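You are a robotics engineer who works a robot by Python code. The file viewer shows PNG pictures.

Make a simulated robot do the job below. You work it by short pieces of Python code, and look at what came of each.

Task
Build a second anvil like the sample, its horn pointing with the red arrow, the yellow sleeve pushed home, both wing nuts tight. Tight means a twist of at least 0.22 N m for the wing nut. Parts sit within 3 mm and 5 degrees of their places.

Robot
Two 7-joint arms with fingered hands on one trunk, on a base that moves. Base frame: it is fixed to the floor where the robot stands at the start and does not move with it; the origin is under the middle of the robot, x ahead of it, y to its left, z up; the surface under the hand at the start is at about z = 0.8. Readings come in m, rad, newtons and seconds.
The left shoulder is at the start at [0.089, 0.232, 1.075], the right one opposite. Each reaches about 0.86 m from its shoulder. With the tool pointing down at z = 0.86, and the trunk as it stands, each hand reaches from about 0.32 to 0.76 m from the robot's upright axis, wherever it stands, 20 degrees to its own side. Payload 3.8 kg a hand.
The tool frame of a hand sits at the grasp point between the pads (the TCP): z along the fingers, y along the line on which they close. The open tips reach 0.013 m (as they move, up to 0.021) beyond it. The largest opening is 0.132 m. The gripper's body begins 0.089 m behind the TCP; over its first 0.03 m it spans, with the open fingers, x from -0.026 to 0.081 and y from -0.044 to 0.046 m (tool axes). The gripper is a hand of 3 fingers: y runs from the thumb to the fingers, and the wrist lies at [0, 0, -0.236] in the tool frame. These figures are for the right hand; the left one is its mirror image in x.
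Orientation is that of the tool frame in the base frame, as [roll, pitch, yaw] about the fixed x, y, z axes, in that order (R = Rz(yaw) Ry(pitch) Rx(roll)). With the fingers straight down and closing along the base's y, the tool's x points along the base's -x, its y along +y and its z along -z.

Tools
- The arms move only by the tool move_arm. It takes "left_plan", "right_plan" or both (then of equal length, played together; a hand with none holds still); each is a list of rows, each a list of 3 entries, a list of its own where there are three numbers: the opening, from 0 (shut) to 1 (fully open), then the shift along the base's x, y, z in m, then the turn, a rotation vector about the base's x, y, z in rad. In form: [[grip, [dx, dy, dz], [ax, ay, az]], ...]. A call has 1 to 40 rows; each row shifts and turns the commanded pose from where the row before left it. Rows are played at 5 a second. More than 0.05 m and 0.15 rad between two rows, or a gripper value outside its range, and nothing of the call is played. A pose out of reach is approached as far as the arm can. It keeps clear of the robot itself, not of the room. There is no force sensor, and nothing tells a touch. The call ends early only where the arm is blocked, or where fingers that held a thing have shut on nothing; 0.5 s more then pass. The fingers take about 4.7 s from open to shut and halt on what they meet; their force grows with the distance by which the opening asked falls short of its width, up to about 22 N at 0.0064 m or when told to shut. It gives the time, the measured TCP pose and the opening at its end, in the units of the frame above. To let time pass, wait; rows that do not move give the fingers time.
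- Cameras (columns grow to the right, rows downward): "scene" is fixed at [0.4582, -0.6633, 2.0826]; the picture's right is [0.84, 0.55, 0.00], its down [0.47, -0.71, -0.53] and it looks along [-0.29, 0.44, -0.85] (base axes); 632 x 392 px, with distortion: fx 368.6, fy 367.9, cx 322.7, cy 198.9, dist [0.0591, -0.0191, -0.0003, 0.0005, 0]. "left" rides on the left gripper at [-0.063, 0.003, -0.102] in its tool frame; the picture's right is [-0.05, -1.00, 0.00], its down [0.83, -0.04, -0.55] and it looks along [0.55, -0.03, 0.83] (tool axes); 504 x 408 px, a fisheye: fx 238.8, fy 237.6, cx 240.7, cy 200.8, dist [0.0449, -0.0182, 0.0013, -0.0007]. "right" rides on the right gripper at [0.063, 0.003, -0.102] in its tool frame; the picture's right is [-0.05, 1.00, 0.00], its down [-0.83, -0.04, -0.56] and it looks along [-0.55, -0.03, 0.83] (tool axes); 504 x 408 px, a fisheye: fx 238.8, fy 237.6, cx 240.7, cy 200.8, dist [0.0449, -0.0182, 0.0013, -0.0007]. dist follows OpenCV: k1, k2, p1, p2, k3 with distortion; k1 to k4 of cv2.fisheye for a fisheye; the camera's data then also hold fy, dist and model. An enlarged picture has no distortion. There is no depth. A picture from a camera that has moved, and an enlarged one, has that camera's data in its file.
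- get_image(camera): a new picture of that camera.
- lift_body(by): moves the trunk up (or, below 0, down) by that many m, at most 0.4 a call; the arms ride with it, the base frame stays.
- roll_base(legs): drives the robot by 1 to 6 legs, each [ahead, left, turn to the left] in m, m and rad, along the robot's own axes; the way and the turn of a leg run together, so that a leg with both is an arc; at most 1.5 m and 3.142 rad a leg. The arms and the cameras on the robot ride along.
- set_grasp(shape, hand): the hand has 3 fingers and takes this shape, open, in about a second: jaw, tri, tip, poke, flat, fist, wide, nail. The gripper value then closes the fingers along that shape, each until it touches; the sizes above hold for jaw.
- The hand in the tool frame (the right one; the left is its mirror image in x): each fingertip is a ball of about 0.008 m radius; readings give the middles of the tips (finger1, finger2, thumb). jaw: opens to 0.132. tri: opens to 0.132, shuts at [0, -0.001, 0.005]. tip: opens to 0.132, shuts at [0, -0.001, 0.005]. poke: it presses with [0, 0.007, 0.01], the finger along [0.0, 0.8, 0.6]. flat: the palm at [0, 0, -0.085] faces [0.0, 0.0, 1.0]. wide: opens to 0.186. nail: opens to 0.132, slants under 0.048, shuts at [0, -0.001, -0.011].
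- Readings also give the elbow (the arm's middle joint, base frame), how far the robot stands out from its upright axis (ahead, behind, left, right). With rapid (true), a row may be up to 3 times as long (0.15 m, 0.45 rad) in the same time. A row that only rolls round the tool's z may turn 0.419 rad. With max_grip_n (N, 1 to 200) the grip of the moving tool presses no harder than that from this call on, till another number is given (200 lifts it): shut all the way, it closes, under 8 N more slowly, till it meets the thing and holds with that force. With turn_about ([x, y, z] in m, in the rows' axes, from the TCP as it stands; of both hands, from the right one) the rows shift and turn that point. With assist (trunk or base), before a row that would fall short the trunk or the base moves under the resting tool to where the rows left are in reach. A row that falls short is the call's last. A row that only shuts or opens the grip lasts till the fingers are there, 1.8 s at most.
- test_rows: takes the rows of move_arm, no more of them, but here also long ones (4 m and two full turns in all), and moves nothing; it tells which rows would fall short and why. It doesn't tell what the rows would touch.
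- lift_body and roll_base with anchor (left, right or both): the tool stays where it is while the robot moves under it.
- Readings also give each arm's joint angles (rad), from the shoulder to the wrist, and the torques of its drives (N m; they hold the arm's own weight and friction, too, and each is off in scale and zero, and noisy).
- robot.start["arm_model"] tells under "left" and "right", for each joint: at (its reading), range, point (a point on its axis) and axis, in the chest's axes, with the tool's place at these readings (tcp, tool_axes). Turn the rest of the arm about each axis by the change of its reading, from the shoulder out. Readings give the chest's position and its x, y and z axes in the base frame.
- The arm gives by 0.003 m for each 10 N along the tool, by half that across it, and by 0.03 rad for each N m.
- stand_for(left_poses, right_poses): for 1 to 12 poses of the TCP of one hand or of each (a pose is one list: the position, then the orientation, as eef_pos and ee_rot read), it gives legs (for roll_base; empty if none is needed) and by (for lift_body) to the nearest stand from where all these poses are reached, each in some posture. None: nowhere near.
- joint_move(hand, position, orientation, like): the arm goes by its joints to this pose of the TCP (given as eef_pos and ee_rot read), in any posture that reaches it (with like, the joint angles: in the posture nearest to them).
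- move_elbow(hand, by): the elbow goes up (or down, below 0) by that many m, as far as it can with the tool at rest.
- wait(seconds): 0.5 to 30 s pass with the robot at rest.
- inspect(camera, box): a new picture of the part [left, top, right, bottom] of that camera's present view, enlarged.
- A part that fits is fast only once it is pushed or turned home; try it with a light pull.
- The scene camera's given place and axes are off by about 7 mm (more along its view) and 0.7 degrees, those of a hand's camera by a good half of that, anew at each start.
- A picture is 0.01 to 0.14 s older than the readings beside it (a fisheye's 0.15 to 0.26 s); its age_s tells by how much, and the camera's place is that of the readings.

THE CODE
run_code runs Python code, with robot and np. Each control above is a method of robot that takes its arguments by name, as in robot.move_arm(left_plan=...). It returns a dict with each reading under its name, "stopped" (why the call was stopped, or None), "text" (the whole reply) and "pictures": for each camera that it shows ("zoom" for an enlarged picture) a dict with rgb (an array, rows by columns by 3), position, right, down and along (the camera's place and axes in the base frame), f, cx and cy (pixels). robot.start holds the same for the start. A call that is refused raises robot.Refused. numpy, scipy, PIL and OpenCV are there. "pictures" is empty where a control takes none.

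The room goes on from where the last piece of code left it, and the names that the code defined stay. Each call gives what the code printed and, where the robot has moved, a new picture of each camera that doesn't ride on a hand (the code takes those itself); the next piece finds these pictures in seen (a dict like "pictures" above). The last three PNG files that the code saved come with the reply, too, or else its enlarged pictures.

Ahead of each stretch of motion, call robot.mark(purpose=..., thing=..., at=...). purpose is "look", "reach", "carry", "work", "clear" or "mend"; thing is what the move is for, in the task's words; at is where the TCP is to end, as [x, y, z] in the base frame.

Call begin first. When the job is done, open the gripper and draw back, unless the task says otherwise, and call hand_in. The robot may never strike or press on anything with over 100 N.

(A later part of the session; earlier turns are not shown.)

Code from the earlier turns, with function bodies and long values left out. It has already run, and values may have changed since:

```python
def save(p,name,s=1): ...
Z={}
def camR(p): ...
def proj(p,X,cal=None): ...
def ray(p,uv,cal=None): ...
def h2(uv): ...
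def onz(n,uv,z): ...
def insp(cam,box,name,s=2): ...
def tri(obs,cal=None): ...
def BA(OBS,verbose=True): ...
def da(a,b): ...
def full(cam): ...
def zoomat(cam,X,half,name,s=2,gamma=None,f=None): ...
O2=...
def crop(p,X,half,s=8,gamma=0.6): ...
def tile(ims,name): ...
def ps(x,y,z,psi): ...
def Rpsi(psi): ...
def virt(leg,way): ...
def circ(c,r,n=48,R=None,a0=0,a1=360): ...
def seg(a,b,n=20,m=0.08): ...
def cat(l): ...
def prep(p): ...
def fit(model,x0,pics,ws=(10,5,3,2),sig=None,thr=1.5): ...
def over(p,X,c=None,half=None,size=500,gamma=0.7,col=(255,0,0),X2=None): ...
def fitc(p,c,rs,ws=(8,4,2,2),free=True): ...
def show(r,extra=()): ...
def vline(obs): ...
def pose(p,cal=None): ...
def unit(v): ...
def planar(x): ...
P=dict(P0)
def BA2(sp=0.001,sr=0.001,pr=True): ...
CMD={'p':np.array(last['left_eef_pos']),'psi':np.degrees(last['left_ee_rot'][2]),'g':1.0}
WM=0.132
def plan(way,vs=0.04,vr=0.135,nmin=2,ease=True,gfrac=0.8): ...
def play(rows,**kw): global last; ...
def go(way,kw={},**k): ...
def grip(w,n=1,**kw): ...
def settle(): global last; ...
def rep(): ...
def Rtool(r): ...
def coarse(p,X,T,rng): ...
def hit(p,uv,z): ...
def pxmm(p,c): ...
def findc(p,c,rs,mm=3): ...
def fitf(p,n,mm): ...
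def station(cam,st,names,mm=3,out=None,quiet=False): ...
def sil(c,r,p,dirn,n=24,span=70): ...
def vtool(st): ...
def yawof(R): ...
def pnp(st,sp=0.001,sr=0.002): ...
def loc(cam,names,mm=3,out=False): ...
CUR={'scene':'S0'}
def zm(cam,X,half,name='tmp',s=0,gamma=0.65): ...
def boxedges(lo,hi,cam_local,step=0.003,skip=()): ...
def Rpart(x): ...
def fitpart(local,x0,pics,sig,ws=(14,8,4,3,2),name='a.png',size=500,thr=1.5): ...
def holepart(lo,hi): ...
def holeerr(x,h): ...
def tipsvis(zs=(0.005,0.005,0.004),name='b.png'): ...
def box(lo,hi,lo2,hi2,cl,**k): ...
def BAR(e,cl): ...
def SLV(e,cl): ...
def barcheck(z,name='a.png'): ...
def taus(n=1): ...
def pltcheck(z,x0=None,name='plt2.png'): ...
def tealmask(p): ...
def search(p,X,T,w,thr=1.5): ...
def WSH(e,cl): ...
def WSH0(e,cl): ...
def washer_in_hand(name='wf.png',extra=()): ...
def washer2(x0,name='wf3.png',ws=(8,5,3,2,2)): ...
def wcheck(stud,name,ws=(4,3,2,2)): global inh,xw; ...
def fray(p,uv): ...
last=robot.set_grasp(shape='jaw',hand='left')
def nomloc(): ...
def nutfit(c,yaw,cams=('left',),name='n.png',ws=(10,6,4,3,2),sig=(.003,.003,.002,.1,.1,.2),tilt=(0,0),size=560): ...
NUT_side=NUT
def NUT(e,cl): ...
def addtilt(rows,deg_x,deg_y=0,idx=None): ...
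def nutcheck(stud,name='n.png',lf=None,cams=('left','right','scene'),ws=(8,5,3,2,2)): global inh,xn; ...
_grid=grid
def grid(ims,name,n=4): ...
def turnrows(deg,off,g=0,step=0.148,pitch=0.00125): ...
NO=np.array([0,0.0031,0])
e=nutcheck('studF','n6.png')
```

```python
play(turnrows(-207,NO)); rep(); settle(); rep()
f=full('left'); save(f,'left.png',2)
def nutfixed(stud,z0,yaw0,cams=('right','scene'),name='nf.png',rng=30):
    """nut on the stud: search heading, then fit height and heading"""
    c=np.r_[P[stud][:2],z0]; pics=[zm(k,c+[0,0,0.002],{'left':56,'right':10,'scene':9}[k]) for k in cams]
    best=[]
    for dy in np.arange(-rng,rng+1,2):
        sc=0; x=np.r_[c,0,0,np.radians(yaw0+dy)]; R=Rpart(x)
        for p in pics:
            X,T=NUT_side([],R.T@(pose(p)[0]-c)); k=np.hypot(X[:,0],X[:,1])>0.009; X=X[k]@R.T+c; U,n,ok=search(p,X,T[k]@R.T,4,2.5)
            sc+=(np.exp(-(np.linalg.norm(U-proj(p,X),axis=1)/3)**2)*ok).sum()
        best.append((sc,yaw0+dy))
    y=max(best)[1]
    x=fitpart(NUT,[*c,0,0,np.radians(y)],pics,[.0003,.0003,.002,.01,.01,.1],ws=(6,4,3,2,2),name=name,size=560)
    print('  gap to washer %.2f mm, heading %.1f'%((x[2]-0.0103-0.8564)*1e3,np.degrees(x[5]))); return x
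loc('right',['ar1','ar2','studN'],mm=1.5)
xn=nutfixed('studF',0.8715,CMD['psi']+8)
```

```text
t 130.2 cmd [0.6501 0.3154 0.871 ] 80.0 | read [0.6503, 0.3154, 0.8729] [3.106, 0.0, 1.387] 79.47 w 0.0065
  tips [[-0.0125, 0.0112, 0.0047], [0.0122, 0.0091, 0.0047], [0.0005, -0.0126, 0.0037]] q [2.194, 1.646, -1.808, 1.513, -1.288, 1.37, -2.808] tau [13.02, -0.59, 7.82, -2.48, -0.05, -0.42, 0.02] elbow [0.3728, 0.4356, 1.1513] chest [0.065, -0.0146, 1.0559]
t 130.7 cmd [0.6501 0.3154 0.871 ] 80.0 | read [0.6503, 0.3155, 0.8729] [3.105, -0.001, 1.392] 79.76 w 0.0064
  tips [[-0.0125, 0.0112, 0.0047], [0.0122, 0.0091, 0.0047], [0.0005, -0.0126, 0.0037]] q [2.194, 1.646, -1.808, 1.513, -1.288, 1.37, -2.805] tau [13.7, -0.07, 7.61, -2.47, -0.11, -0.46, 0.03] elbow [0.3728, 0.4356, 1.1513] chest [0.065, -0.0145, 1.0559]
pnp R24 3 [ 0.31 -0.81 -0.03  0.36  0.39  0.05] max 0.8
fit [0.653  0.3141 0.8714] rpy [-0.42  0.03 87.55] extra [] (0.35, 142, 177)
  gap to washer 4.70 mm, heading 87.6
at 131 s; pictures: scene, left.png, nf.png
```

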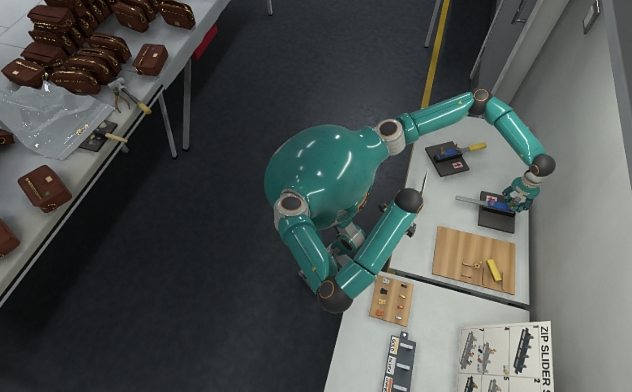

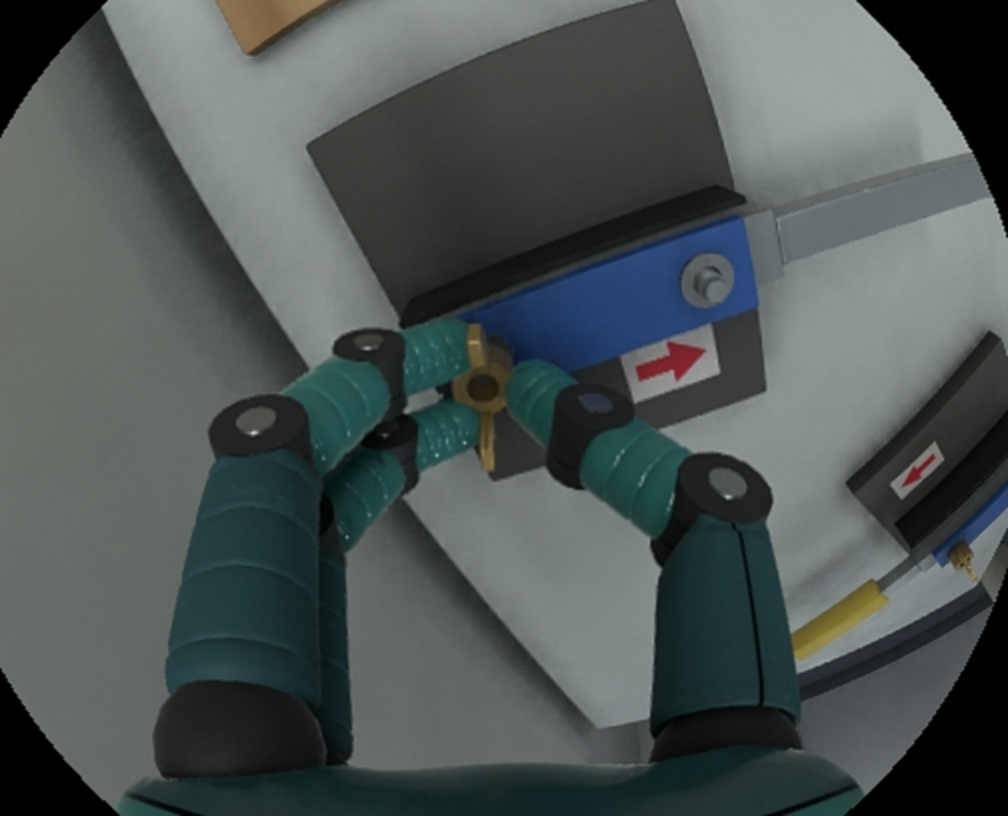

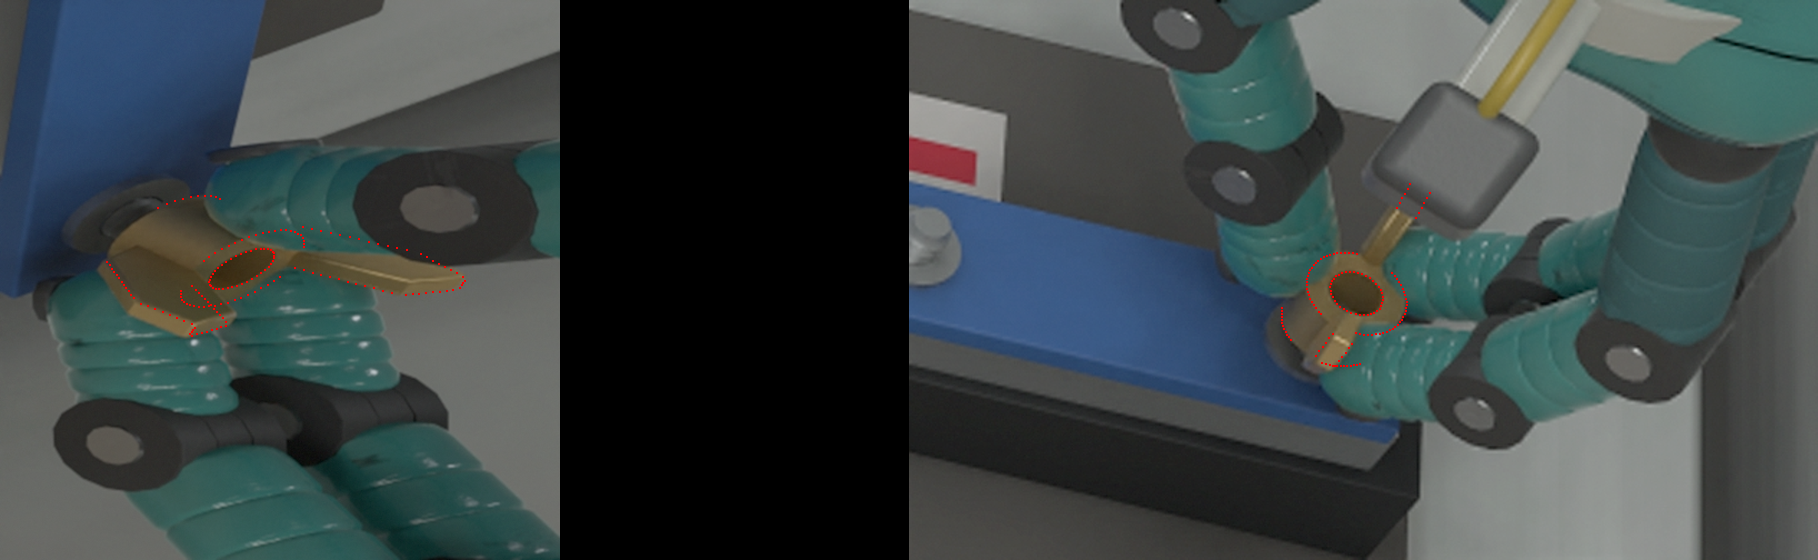

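```python
def rollrows(deg,g,step=0.415):
    n=int(np.ceil(abs(np.radians(deg))/step)); return [[g,[0,0,0],[0,0,float(np.radians(deg/n))]] for _ in range(n)]
AXF=P['studF'][:2]+[0,0.0006]
grip(0.045)
rows=addtilt([[CMD['g'],(np.r_[AXF,xn[2]-0.0002]-CMD['p']).tolist(),[0,0,0.12]]],2.1); TILT=[0,0]
rows+=rollrows(410-CMD['psi']-np.degrees(0.12),CMD['g'])
play(rows); settle(); rep()
loc('left',['studN','ar1','ar2','ar3','ar4']); loc('right',['ar1','ar2','studN'],mm=1.5)
t,R=vtool(CUR['left']); print('stud in tool',R.T@(P['studF']-t)*1e3)
xn=nutfixed('studF',xn[2],447.6,('left','right','scene'),'nf2.png')
```

```text
t 136.0 cmd [0.6529 0.3148 0.8712] 410.0 | read [0.6526, 0.3146, 0.8729] [3.14, -0.003, 0.869] 49.79 w 0.045
  tips [[-0.0118, 0.0311, 0.0047], [0.0116, 0.0301, 0.0049], [0.0001, -0.0329, 0.004]] q [2.391, 1.585, -2.087, 1.459, -1.194, 1.328, 2.909] tau [14.42, -2.1, 7.57, -2.74, 0.04, -0.11, -0.03] elbow [0.38, 0.422, 1.1667] chest [0.0651, -0.0144, 1.0564]
pnp L42 5 [-0.07  0.26  0.92  0.65 -0.16  0.71] max 0.9
  vtool [0.6523 0.3152 0.8744] 49.64 z [ 0.002  0.001 -1.   ] OFF [-0.6   0.44  3.19]
pnp R25 3 [ 0.31 -0.71 -0.13  0.33  0.34 -0.06] max 0.7
stud in tool [-0.4265  1.1256 10.4448]
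fit [0.6529 0.3141 0.8714] rpy [  0.03  -0.15 448.46] extra [] (0.47, 363, 507)
  gap to washer 4.74 mm, heading 448.5
at 136 s; pictures: scene, nf2.png
```

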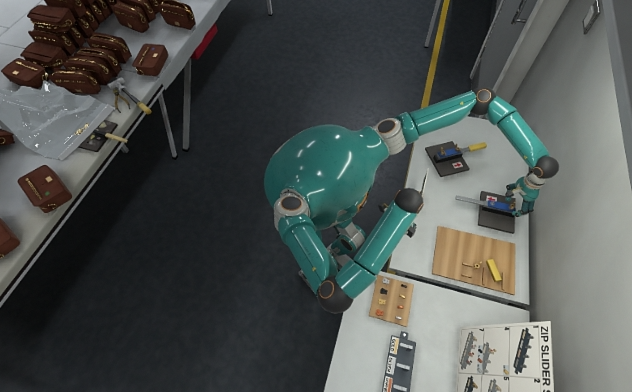

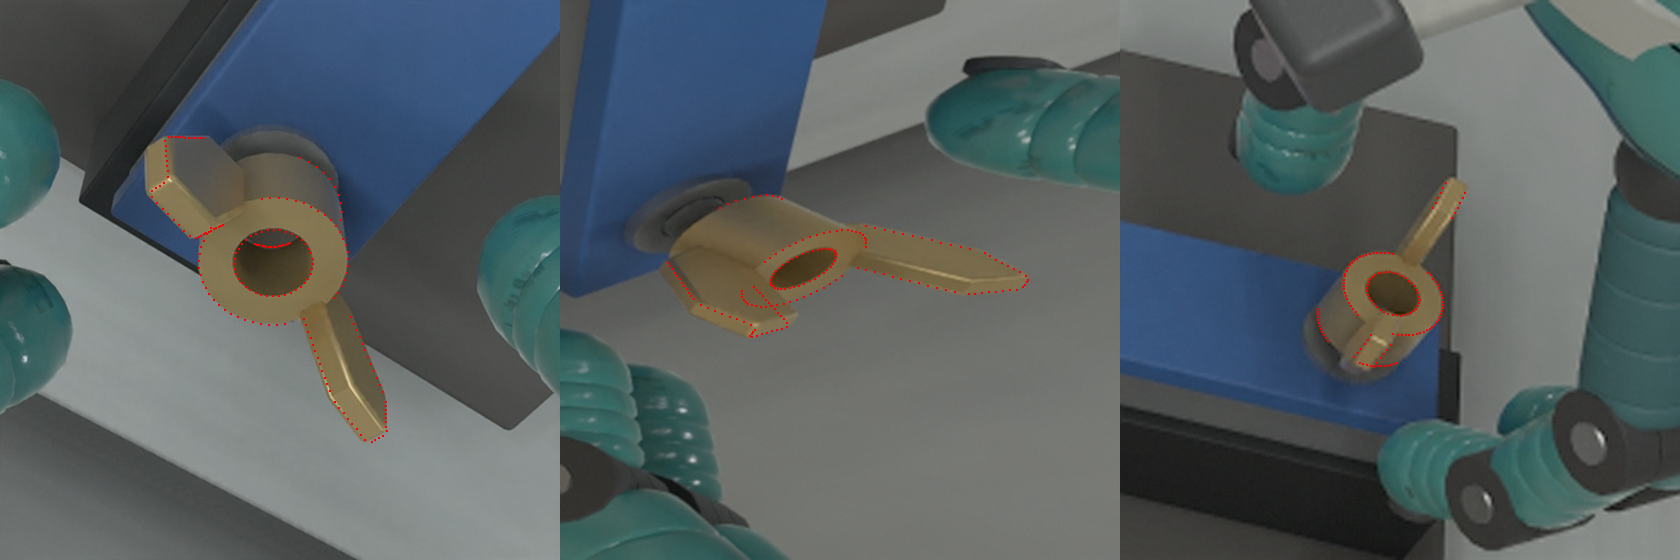

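```python
play([[0,[0,0,-0.0008],[0,0,0]],[0,[0,0,0],[0,0,0]]],max_grip_n=14); rep(); settle(); rep()
loc('left',['studN','ar1','ar2','ar3','ar4'])
t,R=vtool(CUR['left']); print('stud in tool',R.T@(P['studF']-t)*1e3)
xn=nutfixed('studF',xn[2],425,('left','right','scene'),'nf3.png')
```

```text
t 138.5 cmd [0.6529 0.3148 0.8704] 410.0 | read [0.6526, 0.3147, 0.8715] [-3.141, -0.003, 0.869] 49.79 w 0.0112
  tips [[-0.0124, 0.0185, 0.0051], [0.0121, 0.0063, 0.0037], [-0.0002, -0.0139, 0.0034]] q [2.388, 1.585, -2.089, 1.459, -1.194, 1.325, 2.909] tau [15.68, -2.76, 8.48, -2.59, 0.32, -0.29, -0.01] elbow [0.38, 0.422, 1.1667] chest [0.0652, -0.0142, 1.0564]
t 139.0 cmd [0.6529 0.3148 0.8704] 410.0 | read [0.6527, 0.3146, 0.8717] [-3.141, -0.003, 0.869] 49.79 w 0.0108
  tips [[-0.012, 0.0173, 0.0053], [0.0121, 0.0063, 0.0037], [-0.0002, -0.0139, 0.0034]] q [2.388, 1.585, -2.087, 1.459, -1.194, 1.326, 2.909] tau [16.21, -3.09, 8.51, -2.49, 0.36, -0.33, -0.03] elbow [0.38, 0.422, 1.1667] chest [0.0652, -0.0142, 1.0564]
pnp L43 5 [-0.18 -0.94  0.83 -0.59 -0.34  0.38] max 0.9
  vtool [0.6522 0.3159 0.8729] 49.75 z [ 0.0031  0.0013 -1.    ] OFF [-0.69  1.15  2.55]
stud in tool [-0.9154  1.6383  9.0063]
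fit [0.653  0.3142 0.8714] rpy [ -0.27  -0.18 445.94] extra [] (0.4, 278, 358)
  gap to washer 4.70 mm, heading 445.9
at 139 s; pictures: scene, nf3.png
```

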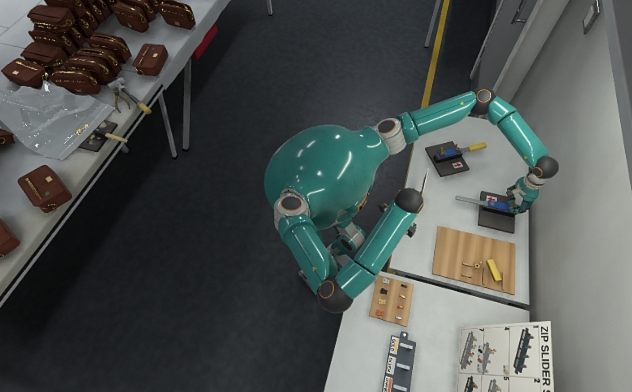

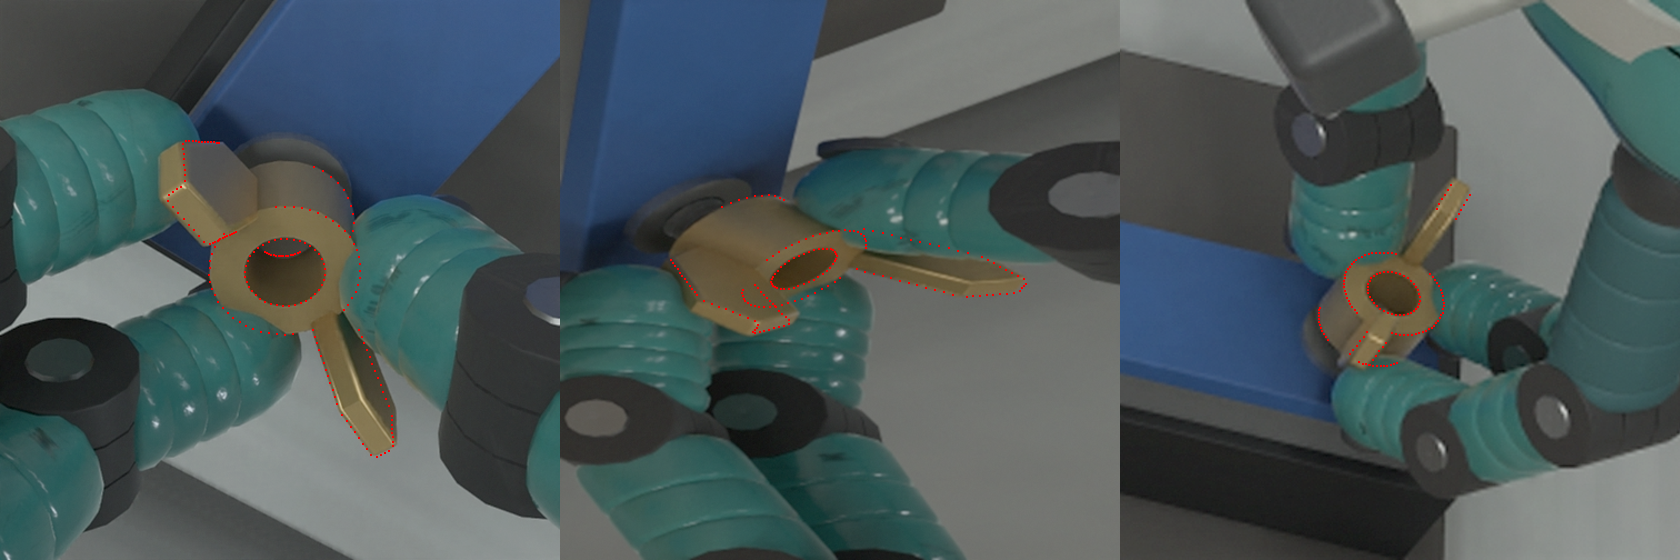

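```python
play(rollrows(76-CMD['psi'],0,0.37)); rep(); settle(); rep()
loc('left',['studN','ar1','ar2','sar1','sar4']); loc('right',['ar1','ar2','studN'],mm=1.5)
t,R=vtool(CUR['left']); print('stud in tool',R.T@(P['studF']-t)*1e3)
xn=nutfixed('studF',xn[2]-0.00116,CMD['psi']+25,('left','right','scene'),'nf4.png',rng=40)
```

```text
t 142.7 cmd [0.6529 0.3148 0.8704] 76.0 | read [0.6509, 0.3167, 0.8701] [-3.137, -0.004, 1.325] 75.92 w 0.0073
  tips [[-0.0122, 0.0139, 0.0047], [0.0119, 0.0034, 0.004], [-0.0004, -0.0118, 0.0044]] q [2.159, 1.614, -1.773, 1.466, -1.278, 1.414, -2.889] tau [16.98, -1.52, 10.37, -1.61, 0.82, -1.19, -0.05] elbow [0.3821, 0.4284, 1.1442] chest [0.0639, -0.0119, 1.0558]
t 143.2 cmd [0.6529 0.3148 0.8704] 76.0 | read [0.6509, 0.3167, 0.8702] [-3.137, -0.006, 1.325] 75.92 w 0.0073
  tips [[-0.0122, 0.0139, 0.0047], [0.0129, 0.0036, 0.005], [-0.0004, -0.0118, 0.0044]] q [2.159, 1.614, -1.773, 1.466, -1.279, 1.414, -2.887] tau [17.61, -1.5, 10.25, -1.46, 0.85, -1.23, -0.02] elbow [0.3821, 0.4284, 1.1442] chest [0.0638, -0.0119, 1.0558]
pnp L44 5 [-0.33 -0.37  0.07  0.27 -2.91 -1.12] max 1.5
  vtool [0.6507 0.3167 0.8724] 75.95 z [-0.0011  0.0047 -1.    ] OFF [-2.23  1.96  1.99]
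pnp R26 3 [ 0.06 -0.47  0.02 -0.67  0.43  0.49] max 0.5
stud in tool [-1.9821  2.8021  8.4306]
fit [0.653  0.3142 0.8702] rpy [-0.37 -0.09 99.4 ] extra [] (0.48, 243, 354)
  gap to washer 3.49 mm, heading 99.4
at 143 s; pictures: scene, nf4.png
```

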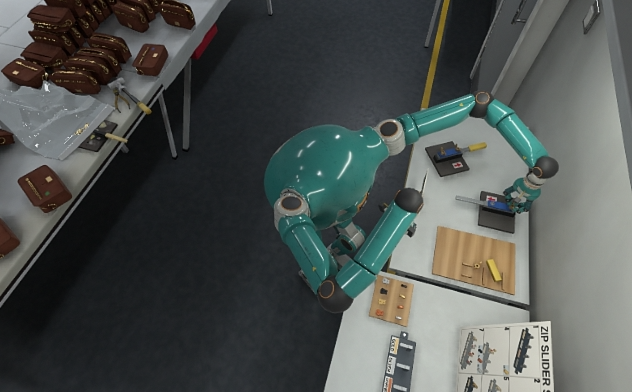

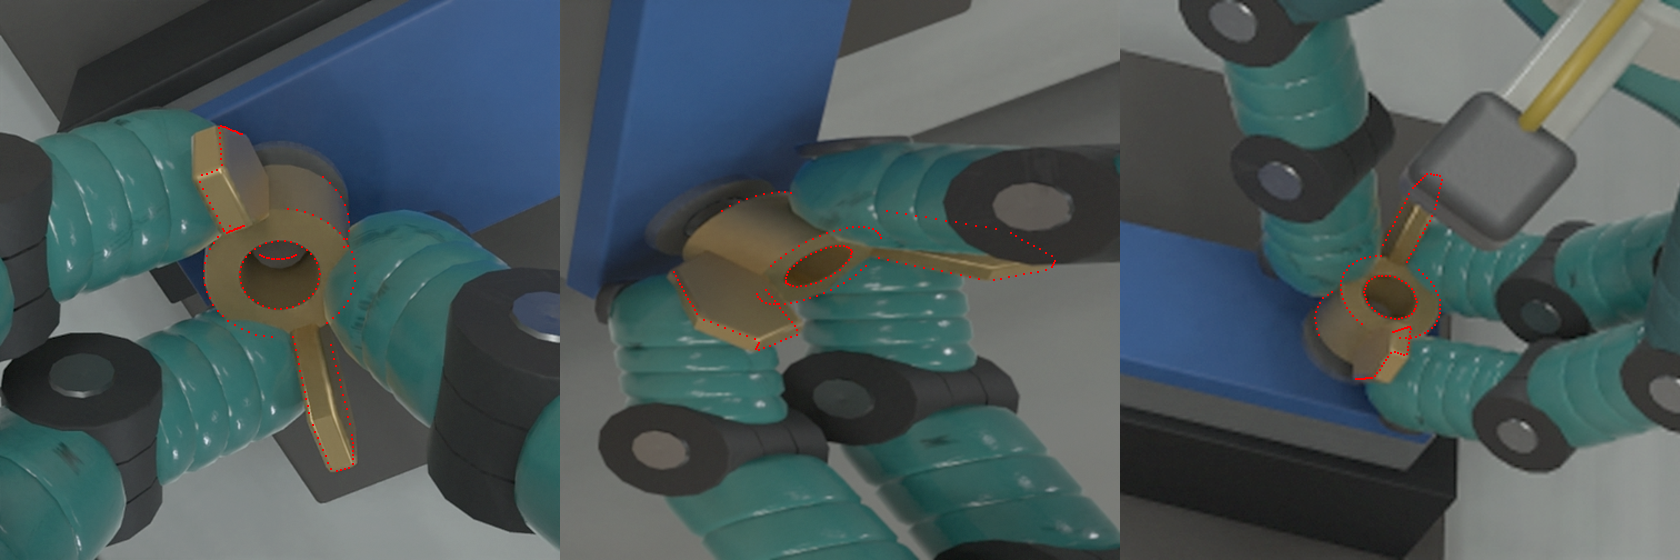

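```python
def stroke(stud,AXY,a_from,a_to,name,gn=14,zoff=-0.0012,wopen=0.045,step=0.39):
    global xn
    other='studN' if stud=='studF' else 'studF'
    h=np.degrees(xn[5]); h+=180*np.round((a_from+10-h)/180); print('nut heading',round(h,1),'hand',a_from)
    rows=[[wopen/WM,[0,0,0],[0,0,0]]]+rollrows(a_from-CMD['psi'],wopen/WM)
    zt=max(xn[2]+zoff,0.8673)
    rows+=[[0,(np.r_[AXY,zt]-CMD['p']).tolist(),[0,0,0]],[0,[0,0,0],[0,0,0]]]+rollrows(a_to-a_from,0,step)
    play(rows,max_grip_n=gn); t7=last['left_joint torques'][6]; settle(); rep(); print('tau7 at end',t7)
    loc('right',RF[stud],mm=2)
    xn=nutfixed(stud,xn[2]-0.00125*(h-a_to-10)/360,a_to+14,('right','scene'),name,rng=30)
RF={'studF':['ar1','ar2','studN']}
stroke('studF',AXF,278,74,'s1.png')
assert abs(last['left_joint torques'][6])<0.1 and 70<np.degrees(xn[5])<92
stroke('studF',AXF,412,74,'s2.png')
```

```text
nut heading 279.4 hand 278
t 149.6 cmd [0.6529 0.3148 0.869 ] 74.0 | read [0.6509, 0.3124, 0.8686] [-3.139, 0.0, 1.277] 73.17 w 0.0119
  tips [[-0.0114, 0.0165, 0.0054], [0.0112, 0.0088, 0.0048], [-0.0002, -0.0152, 0.0037]] q [2.152, 1.609, -1.772, 1.468, -1.276, 1.403, -2.93] tau [15.53, 2.67, 8.06, -3.42, -0.58, 0.11, -0.02] elbow [0.3814, 0.4297, 1.1455] chest [0.0643, -0.0143, 1.0576]
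tau7 at end -0.07
pnp R27 3 [ 0.12 -1.38  0.46 -0.36  0.72  0.82] max 1.4
fit [0.6529 0.3141 0.8697] rpy [-0.05 -0.06 60.8 ] extra [] (0.36, 155, 210)
  gap to washer 3.03 mm, heading 60.8
Traceback (most recent call last):
  File "code83", line 14, in <module>
    assert abs(last['left_joint torques'][6])<0.1 and 70<np.degrees(xn[5])<92
           ^^^^^^^^^^^^^^^^^^^^^^^^^^^^^^^^^^^^^^^^^^^^^^^^^^^^^^^^^^^^^^^^^^
AssertionError
at 150 s; pictures: scene, s1.png
```

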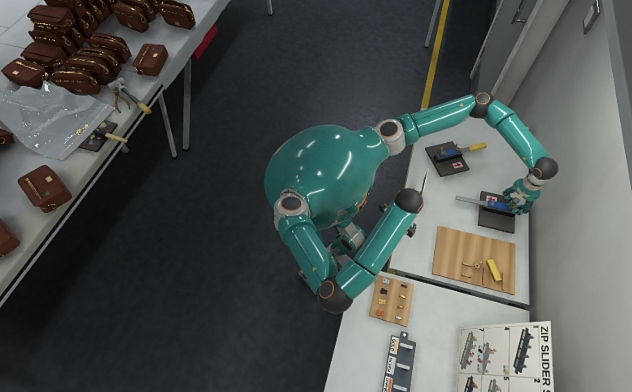

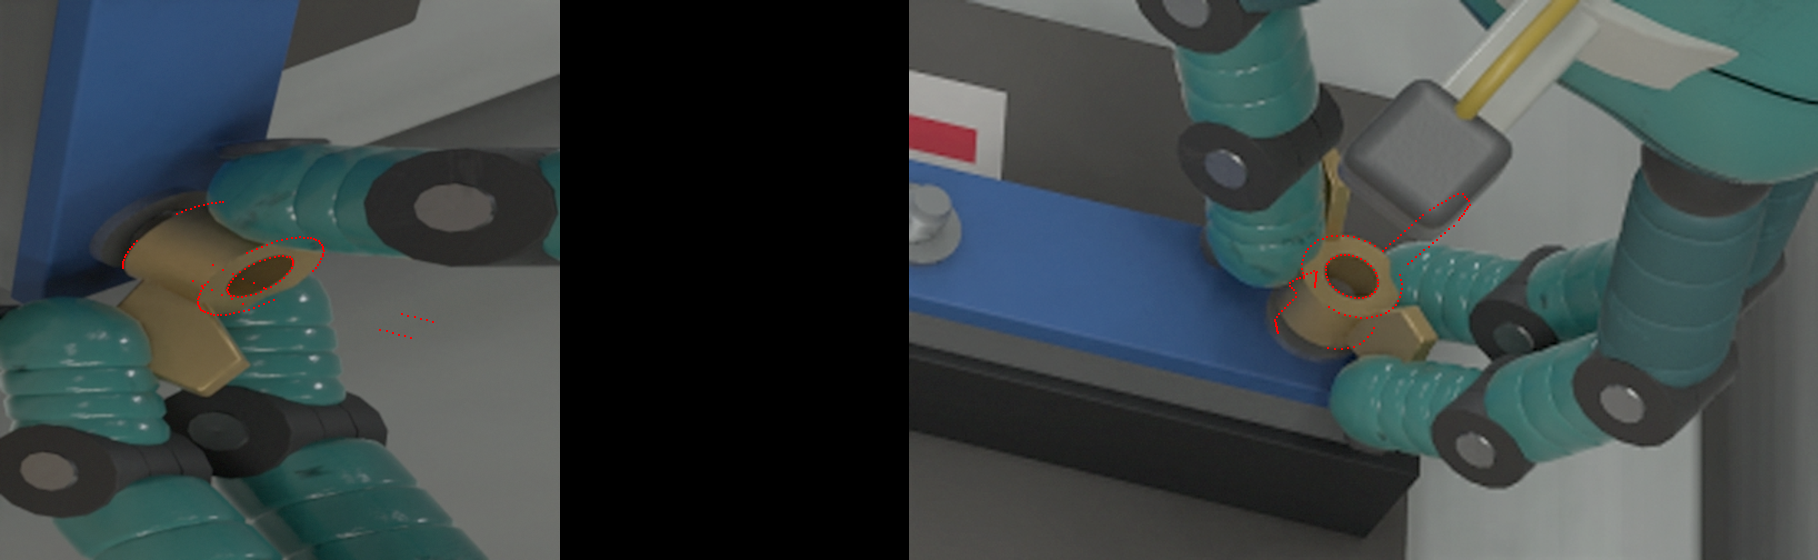

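```python
def stroke(stud,AXY,a_from,a_to,name,gn=14,zoff=-0.0012,wopen=0.045,step=0.39):
    global xn
    h=np.degrees(xn[5]); h+=180*np.round((a_from+10-h)/180); print('nut heading',round(h,1),'hand',a_from)
    zt=max(xn[2]+zoff,0.8673); g=wopen/WM
    rows=[[g,[0,0,0],[0,0,0]]]+rollrows(a_from-CMD['psi']-np.degrees(0.14),g)+[[g,(np.r_[AXY,zt]-CMD['p']).tolist(),[0,0,0.14]]]
    rows+=[[0,[0,0,0],[0,0,0]]]*2+rollrows(a_to-a_from,0,step)
    play(rows,max_grip_n=gn); t7=last['left_joint torques'][6]; settle(); rep(); print('tau7 at end',t7)
    loc('right',RF[stud],mm=2)
    xn=nutfixed(stud,xn[2]-0.00125*(h-a_to-10)/360,a_to+25,('right','scene'),name,rng=44)
xn=nutfixed('studF',0.8697,130,('right','scene'),'s1b.png',rng=30)
h=np.degrees(xn[5]); assert 120<h<150
stroke('studF',AXF,h+180,74,'s2.png')
```

```text
fit [0.653  0.3142 0.8697] rpy [ -0.01  -0.05 133.34] extra [] (0.32, 170, 202)
  gap to washer 2.97 mm, heading 133.3
nut heading 313.3 hand 313.3442973532786
t 158.3 cmd [0.6529 0.3148 0.8685] 74.0 | read [0.6522, 0.3143, 0.8682] [-3.137, -0.002, 1.285] 73.63 w 0.0061
  tips [[-0.0128, 0.0073, 0.0048], [0.0112, 0.0088, 0.0048], [0.0001, -0.0139, 0.004]] q [2.161, 1.607, -1.784, 1.464, -1.274, 1.405, -2.927] tau [16.6, 0.76, 8.99, -3.25, -0.38, -0.67, -0.01] elbow [0.3814, 0.4297, 1.1455] chest [0.064, -0.0141, 1.0575]
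tau7 at end -0.02
pnp R28 3 [ 0.21 -1.31  0.48 -0.45  0.72  0.87] max 1.3
fit [0.6531 0.3142 0.8688] rpy [-0.04 -0.08 74.63] extra [] (0.39, 131, 183)
  gap to washer 2.09 mm, heading 74.6
at 158 s; pictures: scene, s1b.png, s2.png
```

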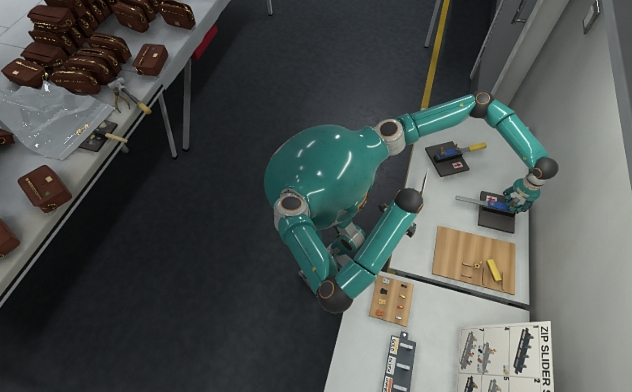

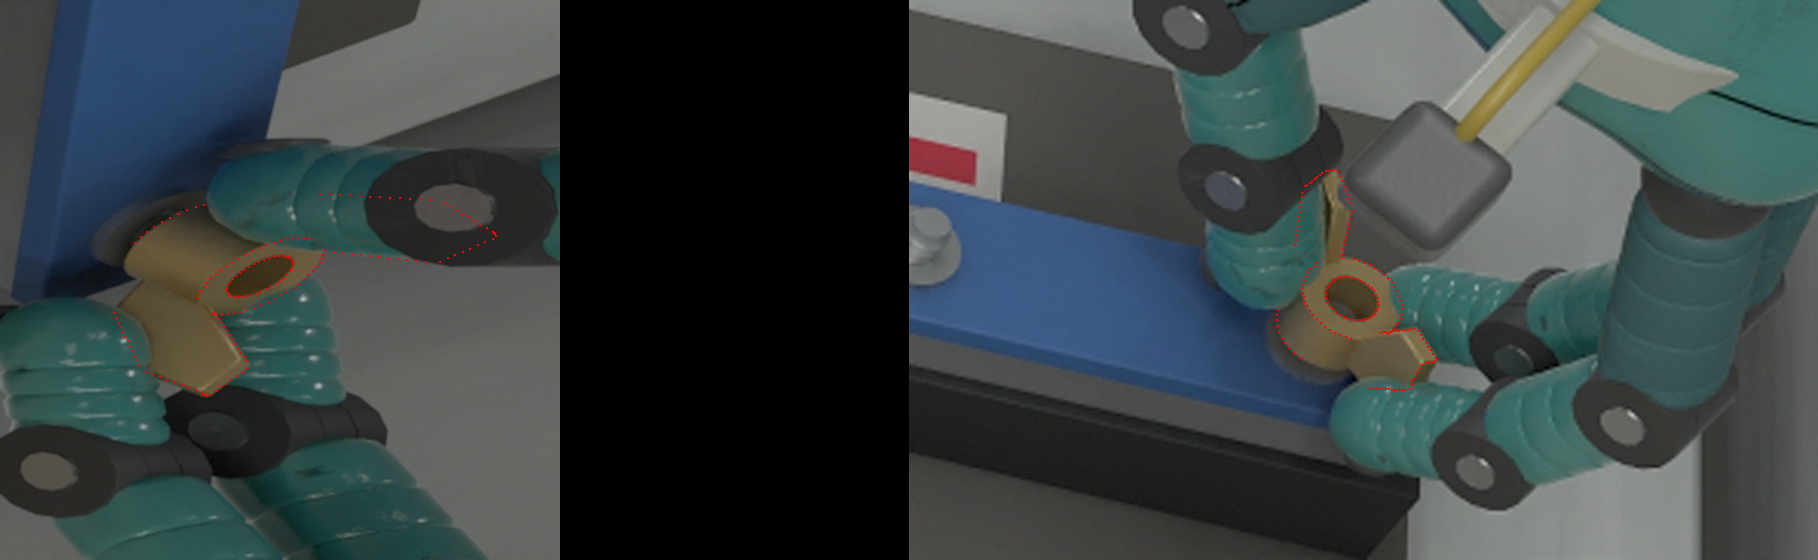

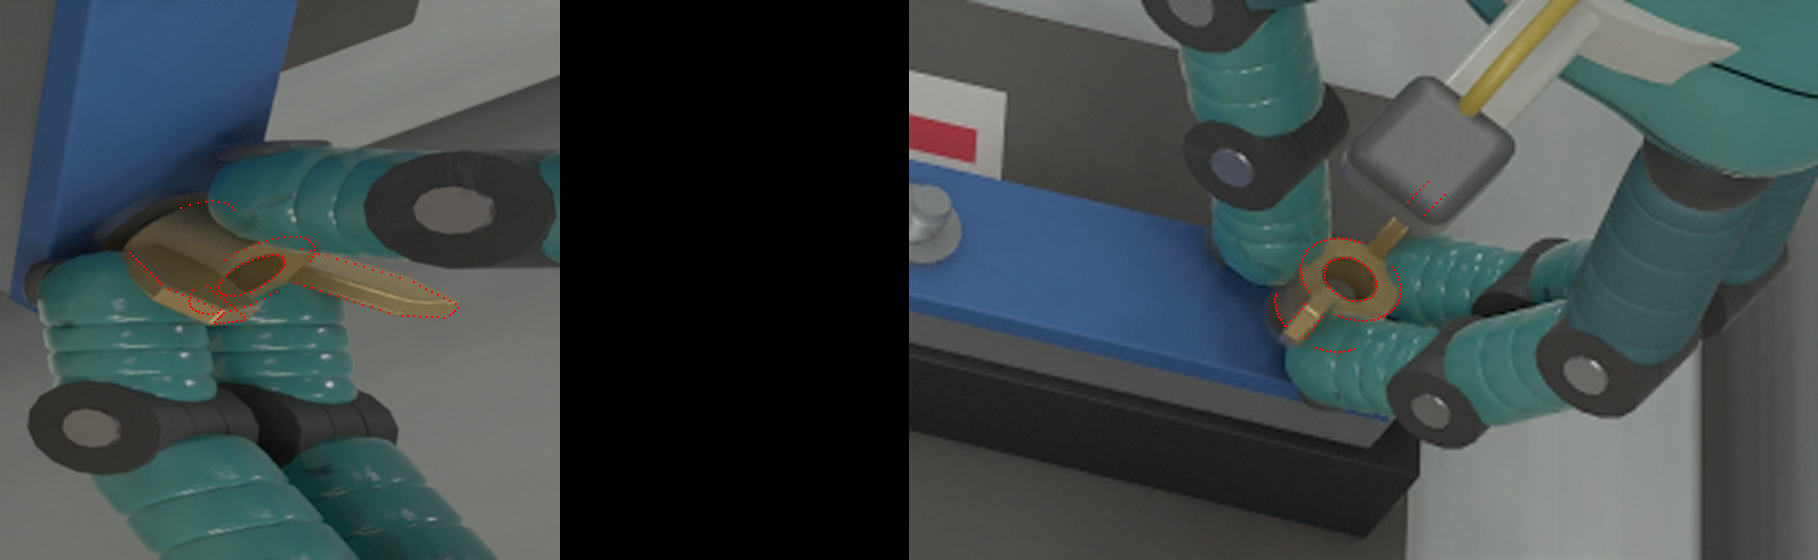

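```python
stroke('studF',AXF,412,74,'s3.png')
```

```text
nut heading 434.6 hand 412
t 168.9 cmd [0.6529 0.3148 0.8676] 74.0 | read [0.6526, 0.3155, 0.8671] [-3.14, 0.0, 1.29] 73.91 w 0.0045
  tips [[-0.0123, 0.0103, 0.0049], [0.0115, 0.0056, 0.0054], [0.0001, -0.0123, 0.0041]] q [2.124, 1.614, -1.74, 1.466, -1.285, 1.41, -2.922] tau [17.5, 1.1, 9.87, -2.53, 0.17, -0.85, -0.02] elbow [0.3826, 0.4305, 1.1443] chest [0.0641, -0.0139, 1.0577]
tau7 at end 0.03
pnp R29 3 [ 0.19 -1.51  0.54 -0.29  0.83  0.93] max 1.5
fit [0.653  0.3142 0.8676] rpy [-0.52  0.06 86.49] extra [] (0.33, 143, 176)
  gap to washer 0.93 mm, heading 86.5
at 169 s; pictures: scene, s3.png
```

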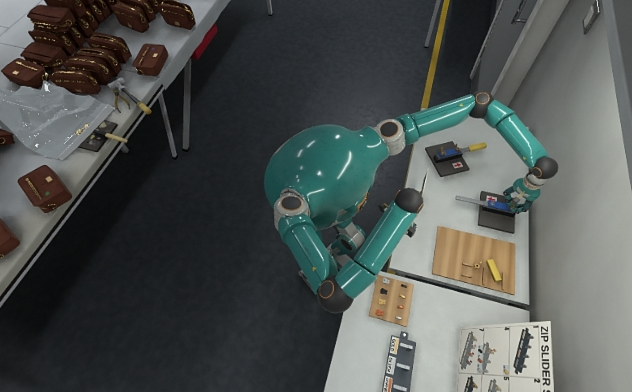

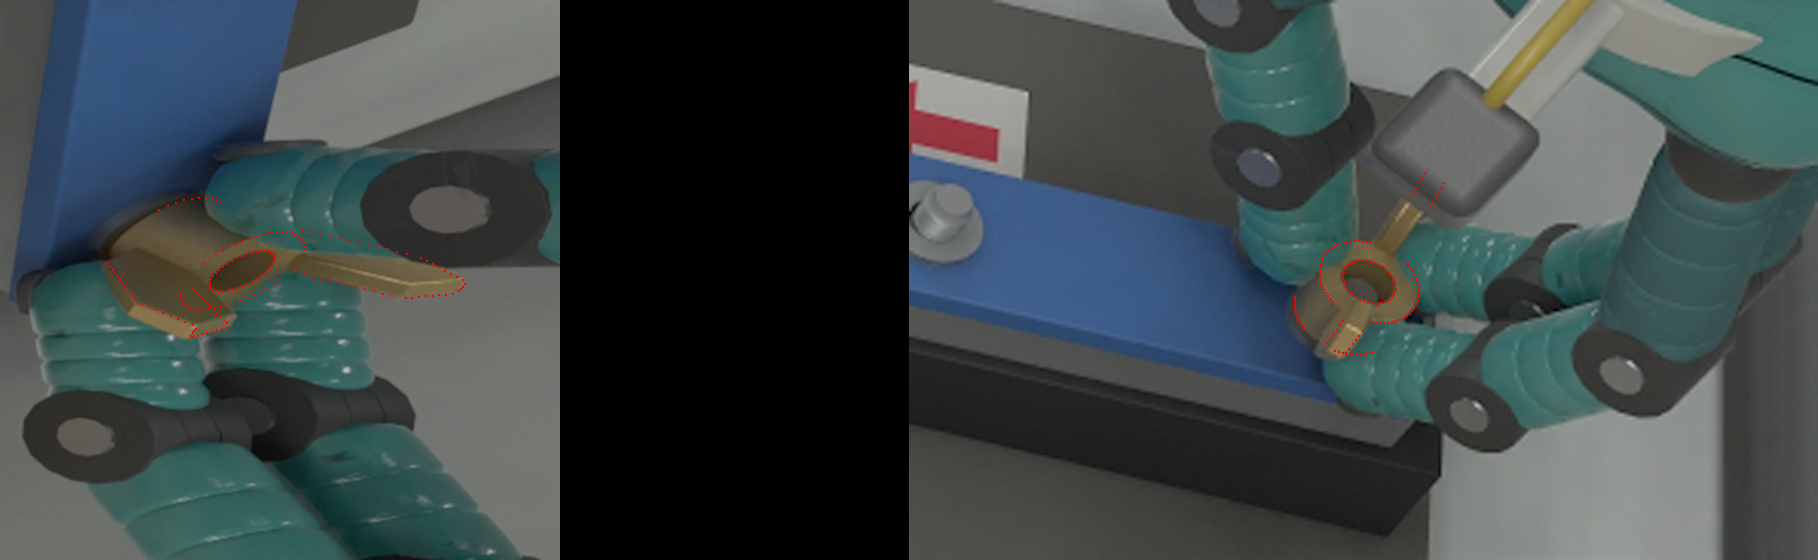

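```python
for k in ('nH','nT'):
    c=tri(O2[k]); fitpart(NUT,[*c,0,0,np.radians(139)],[Z['L_s'],Z['S_s']],[.002]*3+[.01,.01,.1],ws=(6,4,3,2),name=None)
def regrip(AXY,a_from,z,gn,wopen=0.045):
    g=wopen/WM
    return [[g,[0,0,0],[0,0,0]]]+rollrows(a_from-CMD['psi']-np.degrees(0.14),g)+[[g,(np.r_[AXY,z]-CMD['p']).tolist(),[0,0,0.14]]]+[[0,[0,0,0],[0,0,0]]]*2
def st7(): print('psi %.0f read %.1f tau7 %.2f'%(CMD['psi'],np.degrees(last['left_ee_rot'][2])%360,last['left_joint torques'][6]),'tips y',[t[1] for t in last['left_fingertips']],'tau',last['left_joint torques'])
play(regrip(AXF,412,0.8680,14)+rollrows(-110,0,0.39),max_grip_n=14); st7()
for i in range(8):
    if last['left_joint torques'][6]<-0.09: break
    play(rollrows(-23,0)); st7()
settle(); st7(); loc('right',RF['studF'],mm=2)
xn=nutfixed('studF',0.8668,CMD['psi']+30,('right','scene'),'s4.png',rng=44)
```

```text
fit [0.3765 0.4692 0.8672] rpy [  0.04  -0.59 138.98] extra [] (0.56, 284, 369)
fit [0.3333 0.4197 0.8671] rpy [ -0.28  -0.09 138.15] extra [] (0.4, 310, 378)
psi 302 read 301.5 tau7 -0.05 tips y [0.0137, 0.0041, -0.0131] tau [14.55, 0.52, 7.71, -2.11, 0.28, 1.14, -0.05]
psi 279 read 278.6 tau7 -0.05 tips y [0.0137, 0.0041, -0.0131] tau [14.76, 0.83, 7.65, -3.27, -0.36, 0.9, -0.05]
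psi 256 read 255.6 tau7 -0.05 tips y [0.0137, 0.0041, -0.0118] tau [15.0, 0.91, 7.2, -3.49, -0.44, 0.79, -0.05]
psi 233 read 232.5 tau7 -0.07 tips y [0.0137, 0.0041, -0.0118] tau [14.99, 1.74, 7.79, -4.28, -0.92, 0.36, -0.07]
psi 210 read 209.6 tau7 -0.07 tips y [0.0137, 0.0041, -0.0118] tau [17.07, 1.72, 8.2, -3.84, -0.98, -0.32, -0.07]
psi 187 read 186.5 tau7 -0.07 tips y [0.0137, 0.0041, -0.0118] tau [16.19, 1.99, 8.96, -4.34, -1.12, -0.88, -0.07]
psi 164 read 163.5 tau7 -0.06 tips y [0.0137, 0.0041, -0.0118] tau [16.8, 1.97, 9.42, -4.1, -1.11, -1.16, -0.06]
psi 141 read 140.5 tau7 -0.05 tips y [0.0126, 0.0041, -0.0132] tau [17.08, 0.03, 9.74, -4.17, -0.7, -1.44, -0.05]
psi 118 read 117.5 tau7 0.02 tips y [0.0126, 0.0041, -0.0119] tau [18.0, -0.35, 10.09, -2.55, -0.01, -1.36, 0.02]
psi 118 read 117.5 tau7 -0.03 tips y [0.0126, 0.0041, -0.0119] tau [17.62, -0.64, 10.07, -2.83, 0.05, -1.37, -0.03]
pnp R30 3 [ 0.13 -1.29  0.46 -0.44  0.65  0.81] max 1.3
fit [0.653  0.3142 0.8664] rpy [ -0.45   1.55 127.89] extra [] (0.47, 123, 172)
  gap to washer -0.25 mm, heading 127.9
at 183 s; pictures: scene, s4.png
```

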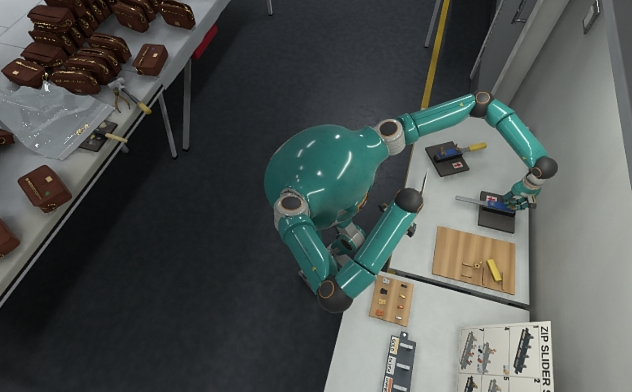

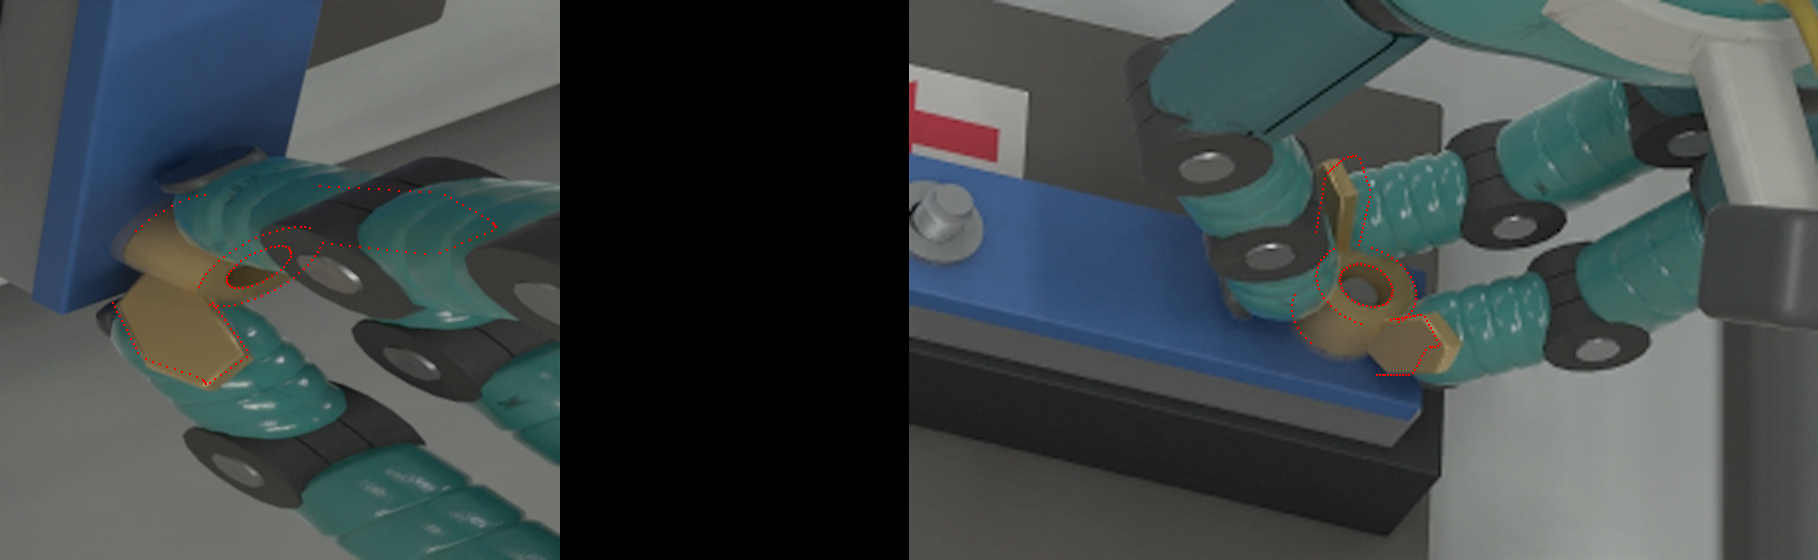

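```python
for i in range(3):
    play(rollrows(-14.7,0)); st7()
    if last['left_joint torques'][6]<-0.10: break
settle(); st7(); loc('left',['studN','ar1','ar2','sar1','sar4']); loc('right',RF['studF'],mm=2)
xn=nutfixed('studF',0.8664,CMD['psi']+24,('left','right','scene'),'s5.png',rng=30)
```

```text
psi 103 read 103.0 tau7 0.03 tips y [0.0126, 0.0041, -0.0119] tau [17.85, 0.35, 9.86, -2.56, -0.02, -1.42, 0.03]
psi 89 read 88.4 tau7 -0.03 tips y [0.0126, 0.0041, -0.0119] tau [16.54, -0.59, 10.17, -2.23, 0.57, -1.15, -0.03]
psi 74 read 73.5 tau7 -0.06 tips y [0.0126, 0.0041, -0.0119] tau [17.06, -1.13, 10.49, -2.02, 0.77, -1.27, -0.06]
psi 74 read 73.5 tau7 -0.01 tips y [0.0126, 0.0041, -0.0119] tau [17.73, -1.2, 10.36, -1.92, 0.68, -1.29, -0.01]
pnp L45 5 [ 0.04 -1.18  0.69 -0.26 -1.98 -2.14] max 1.2
  vtool [0.6511 0.3168 0.8698] 73.58 z [-0.0007  0.0021 -1.    ] OFF [-1.77  2.    1.84]
pnp R31 3 [ 0.11 -0.85 -0.39 -0.75 -0.3  -0.71] max 0.9
fit [0.6529 0.3141 0.8665] rpy [ 0.22 -0.09 95.88] extra [] (0.51, 248, 354)
  gap to washer -0.24 mm, heading 95.9
at 186 s; pictures: scene, s5.png
```

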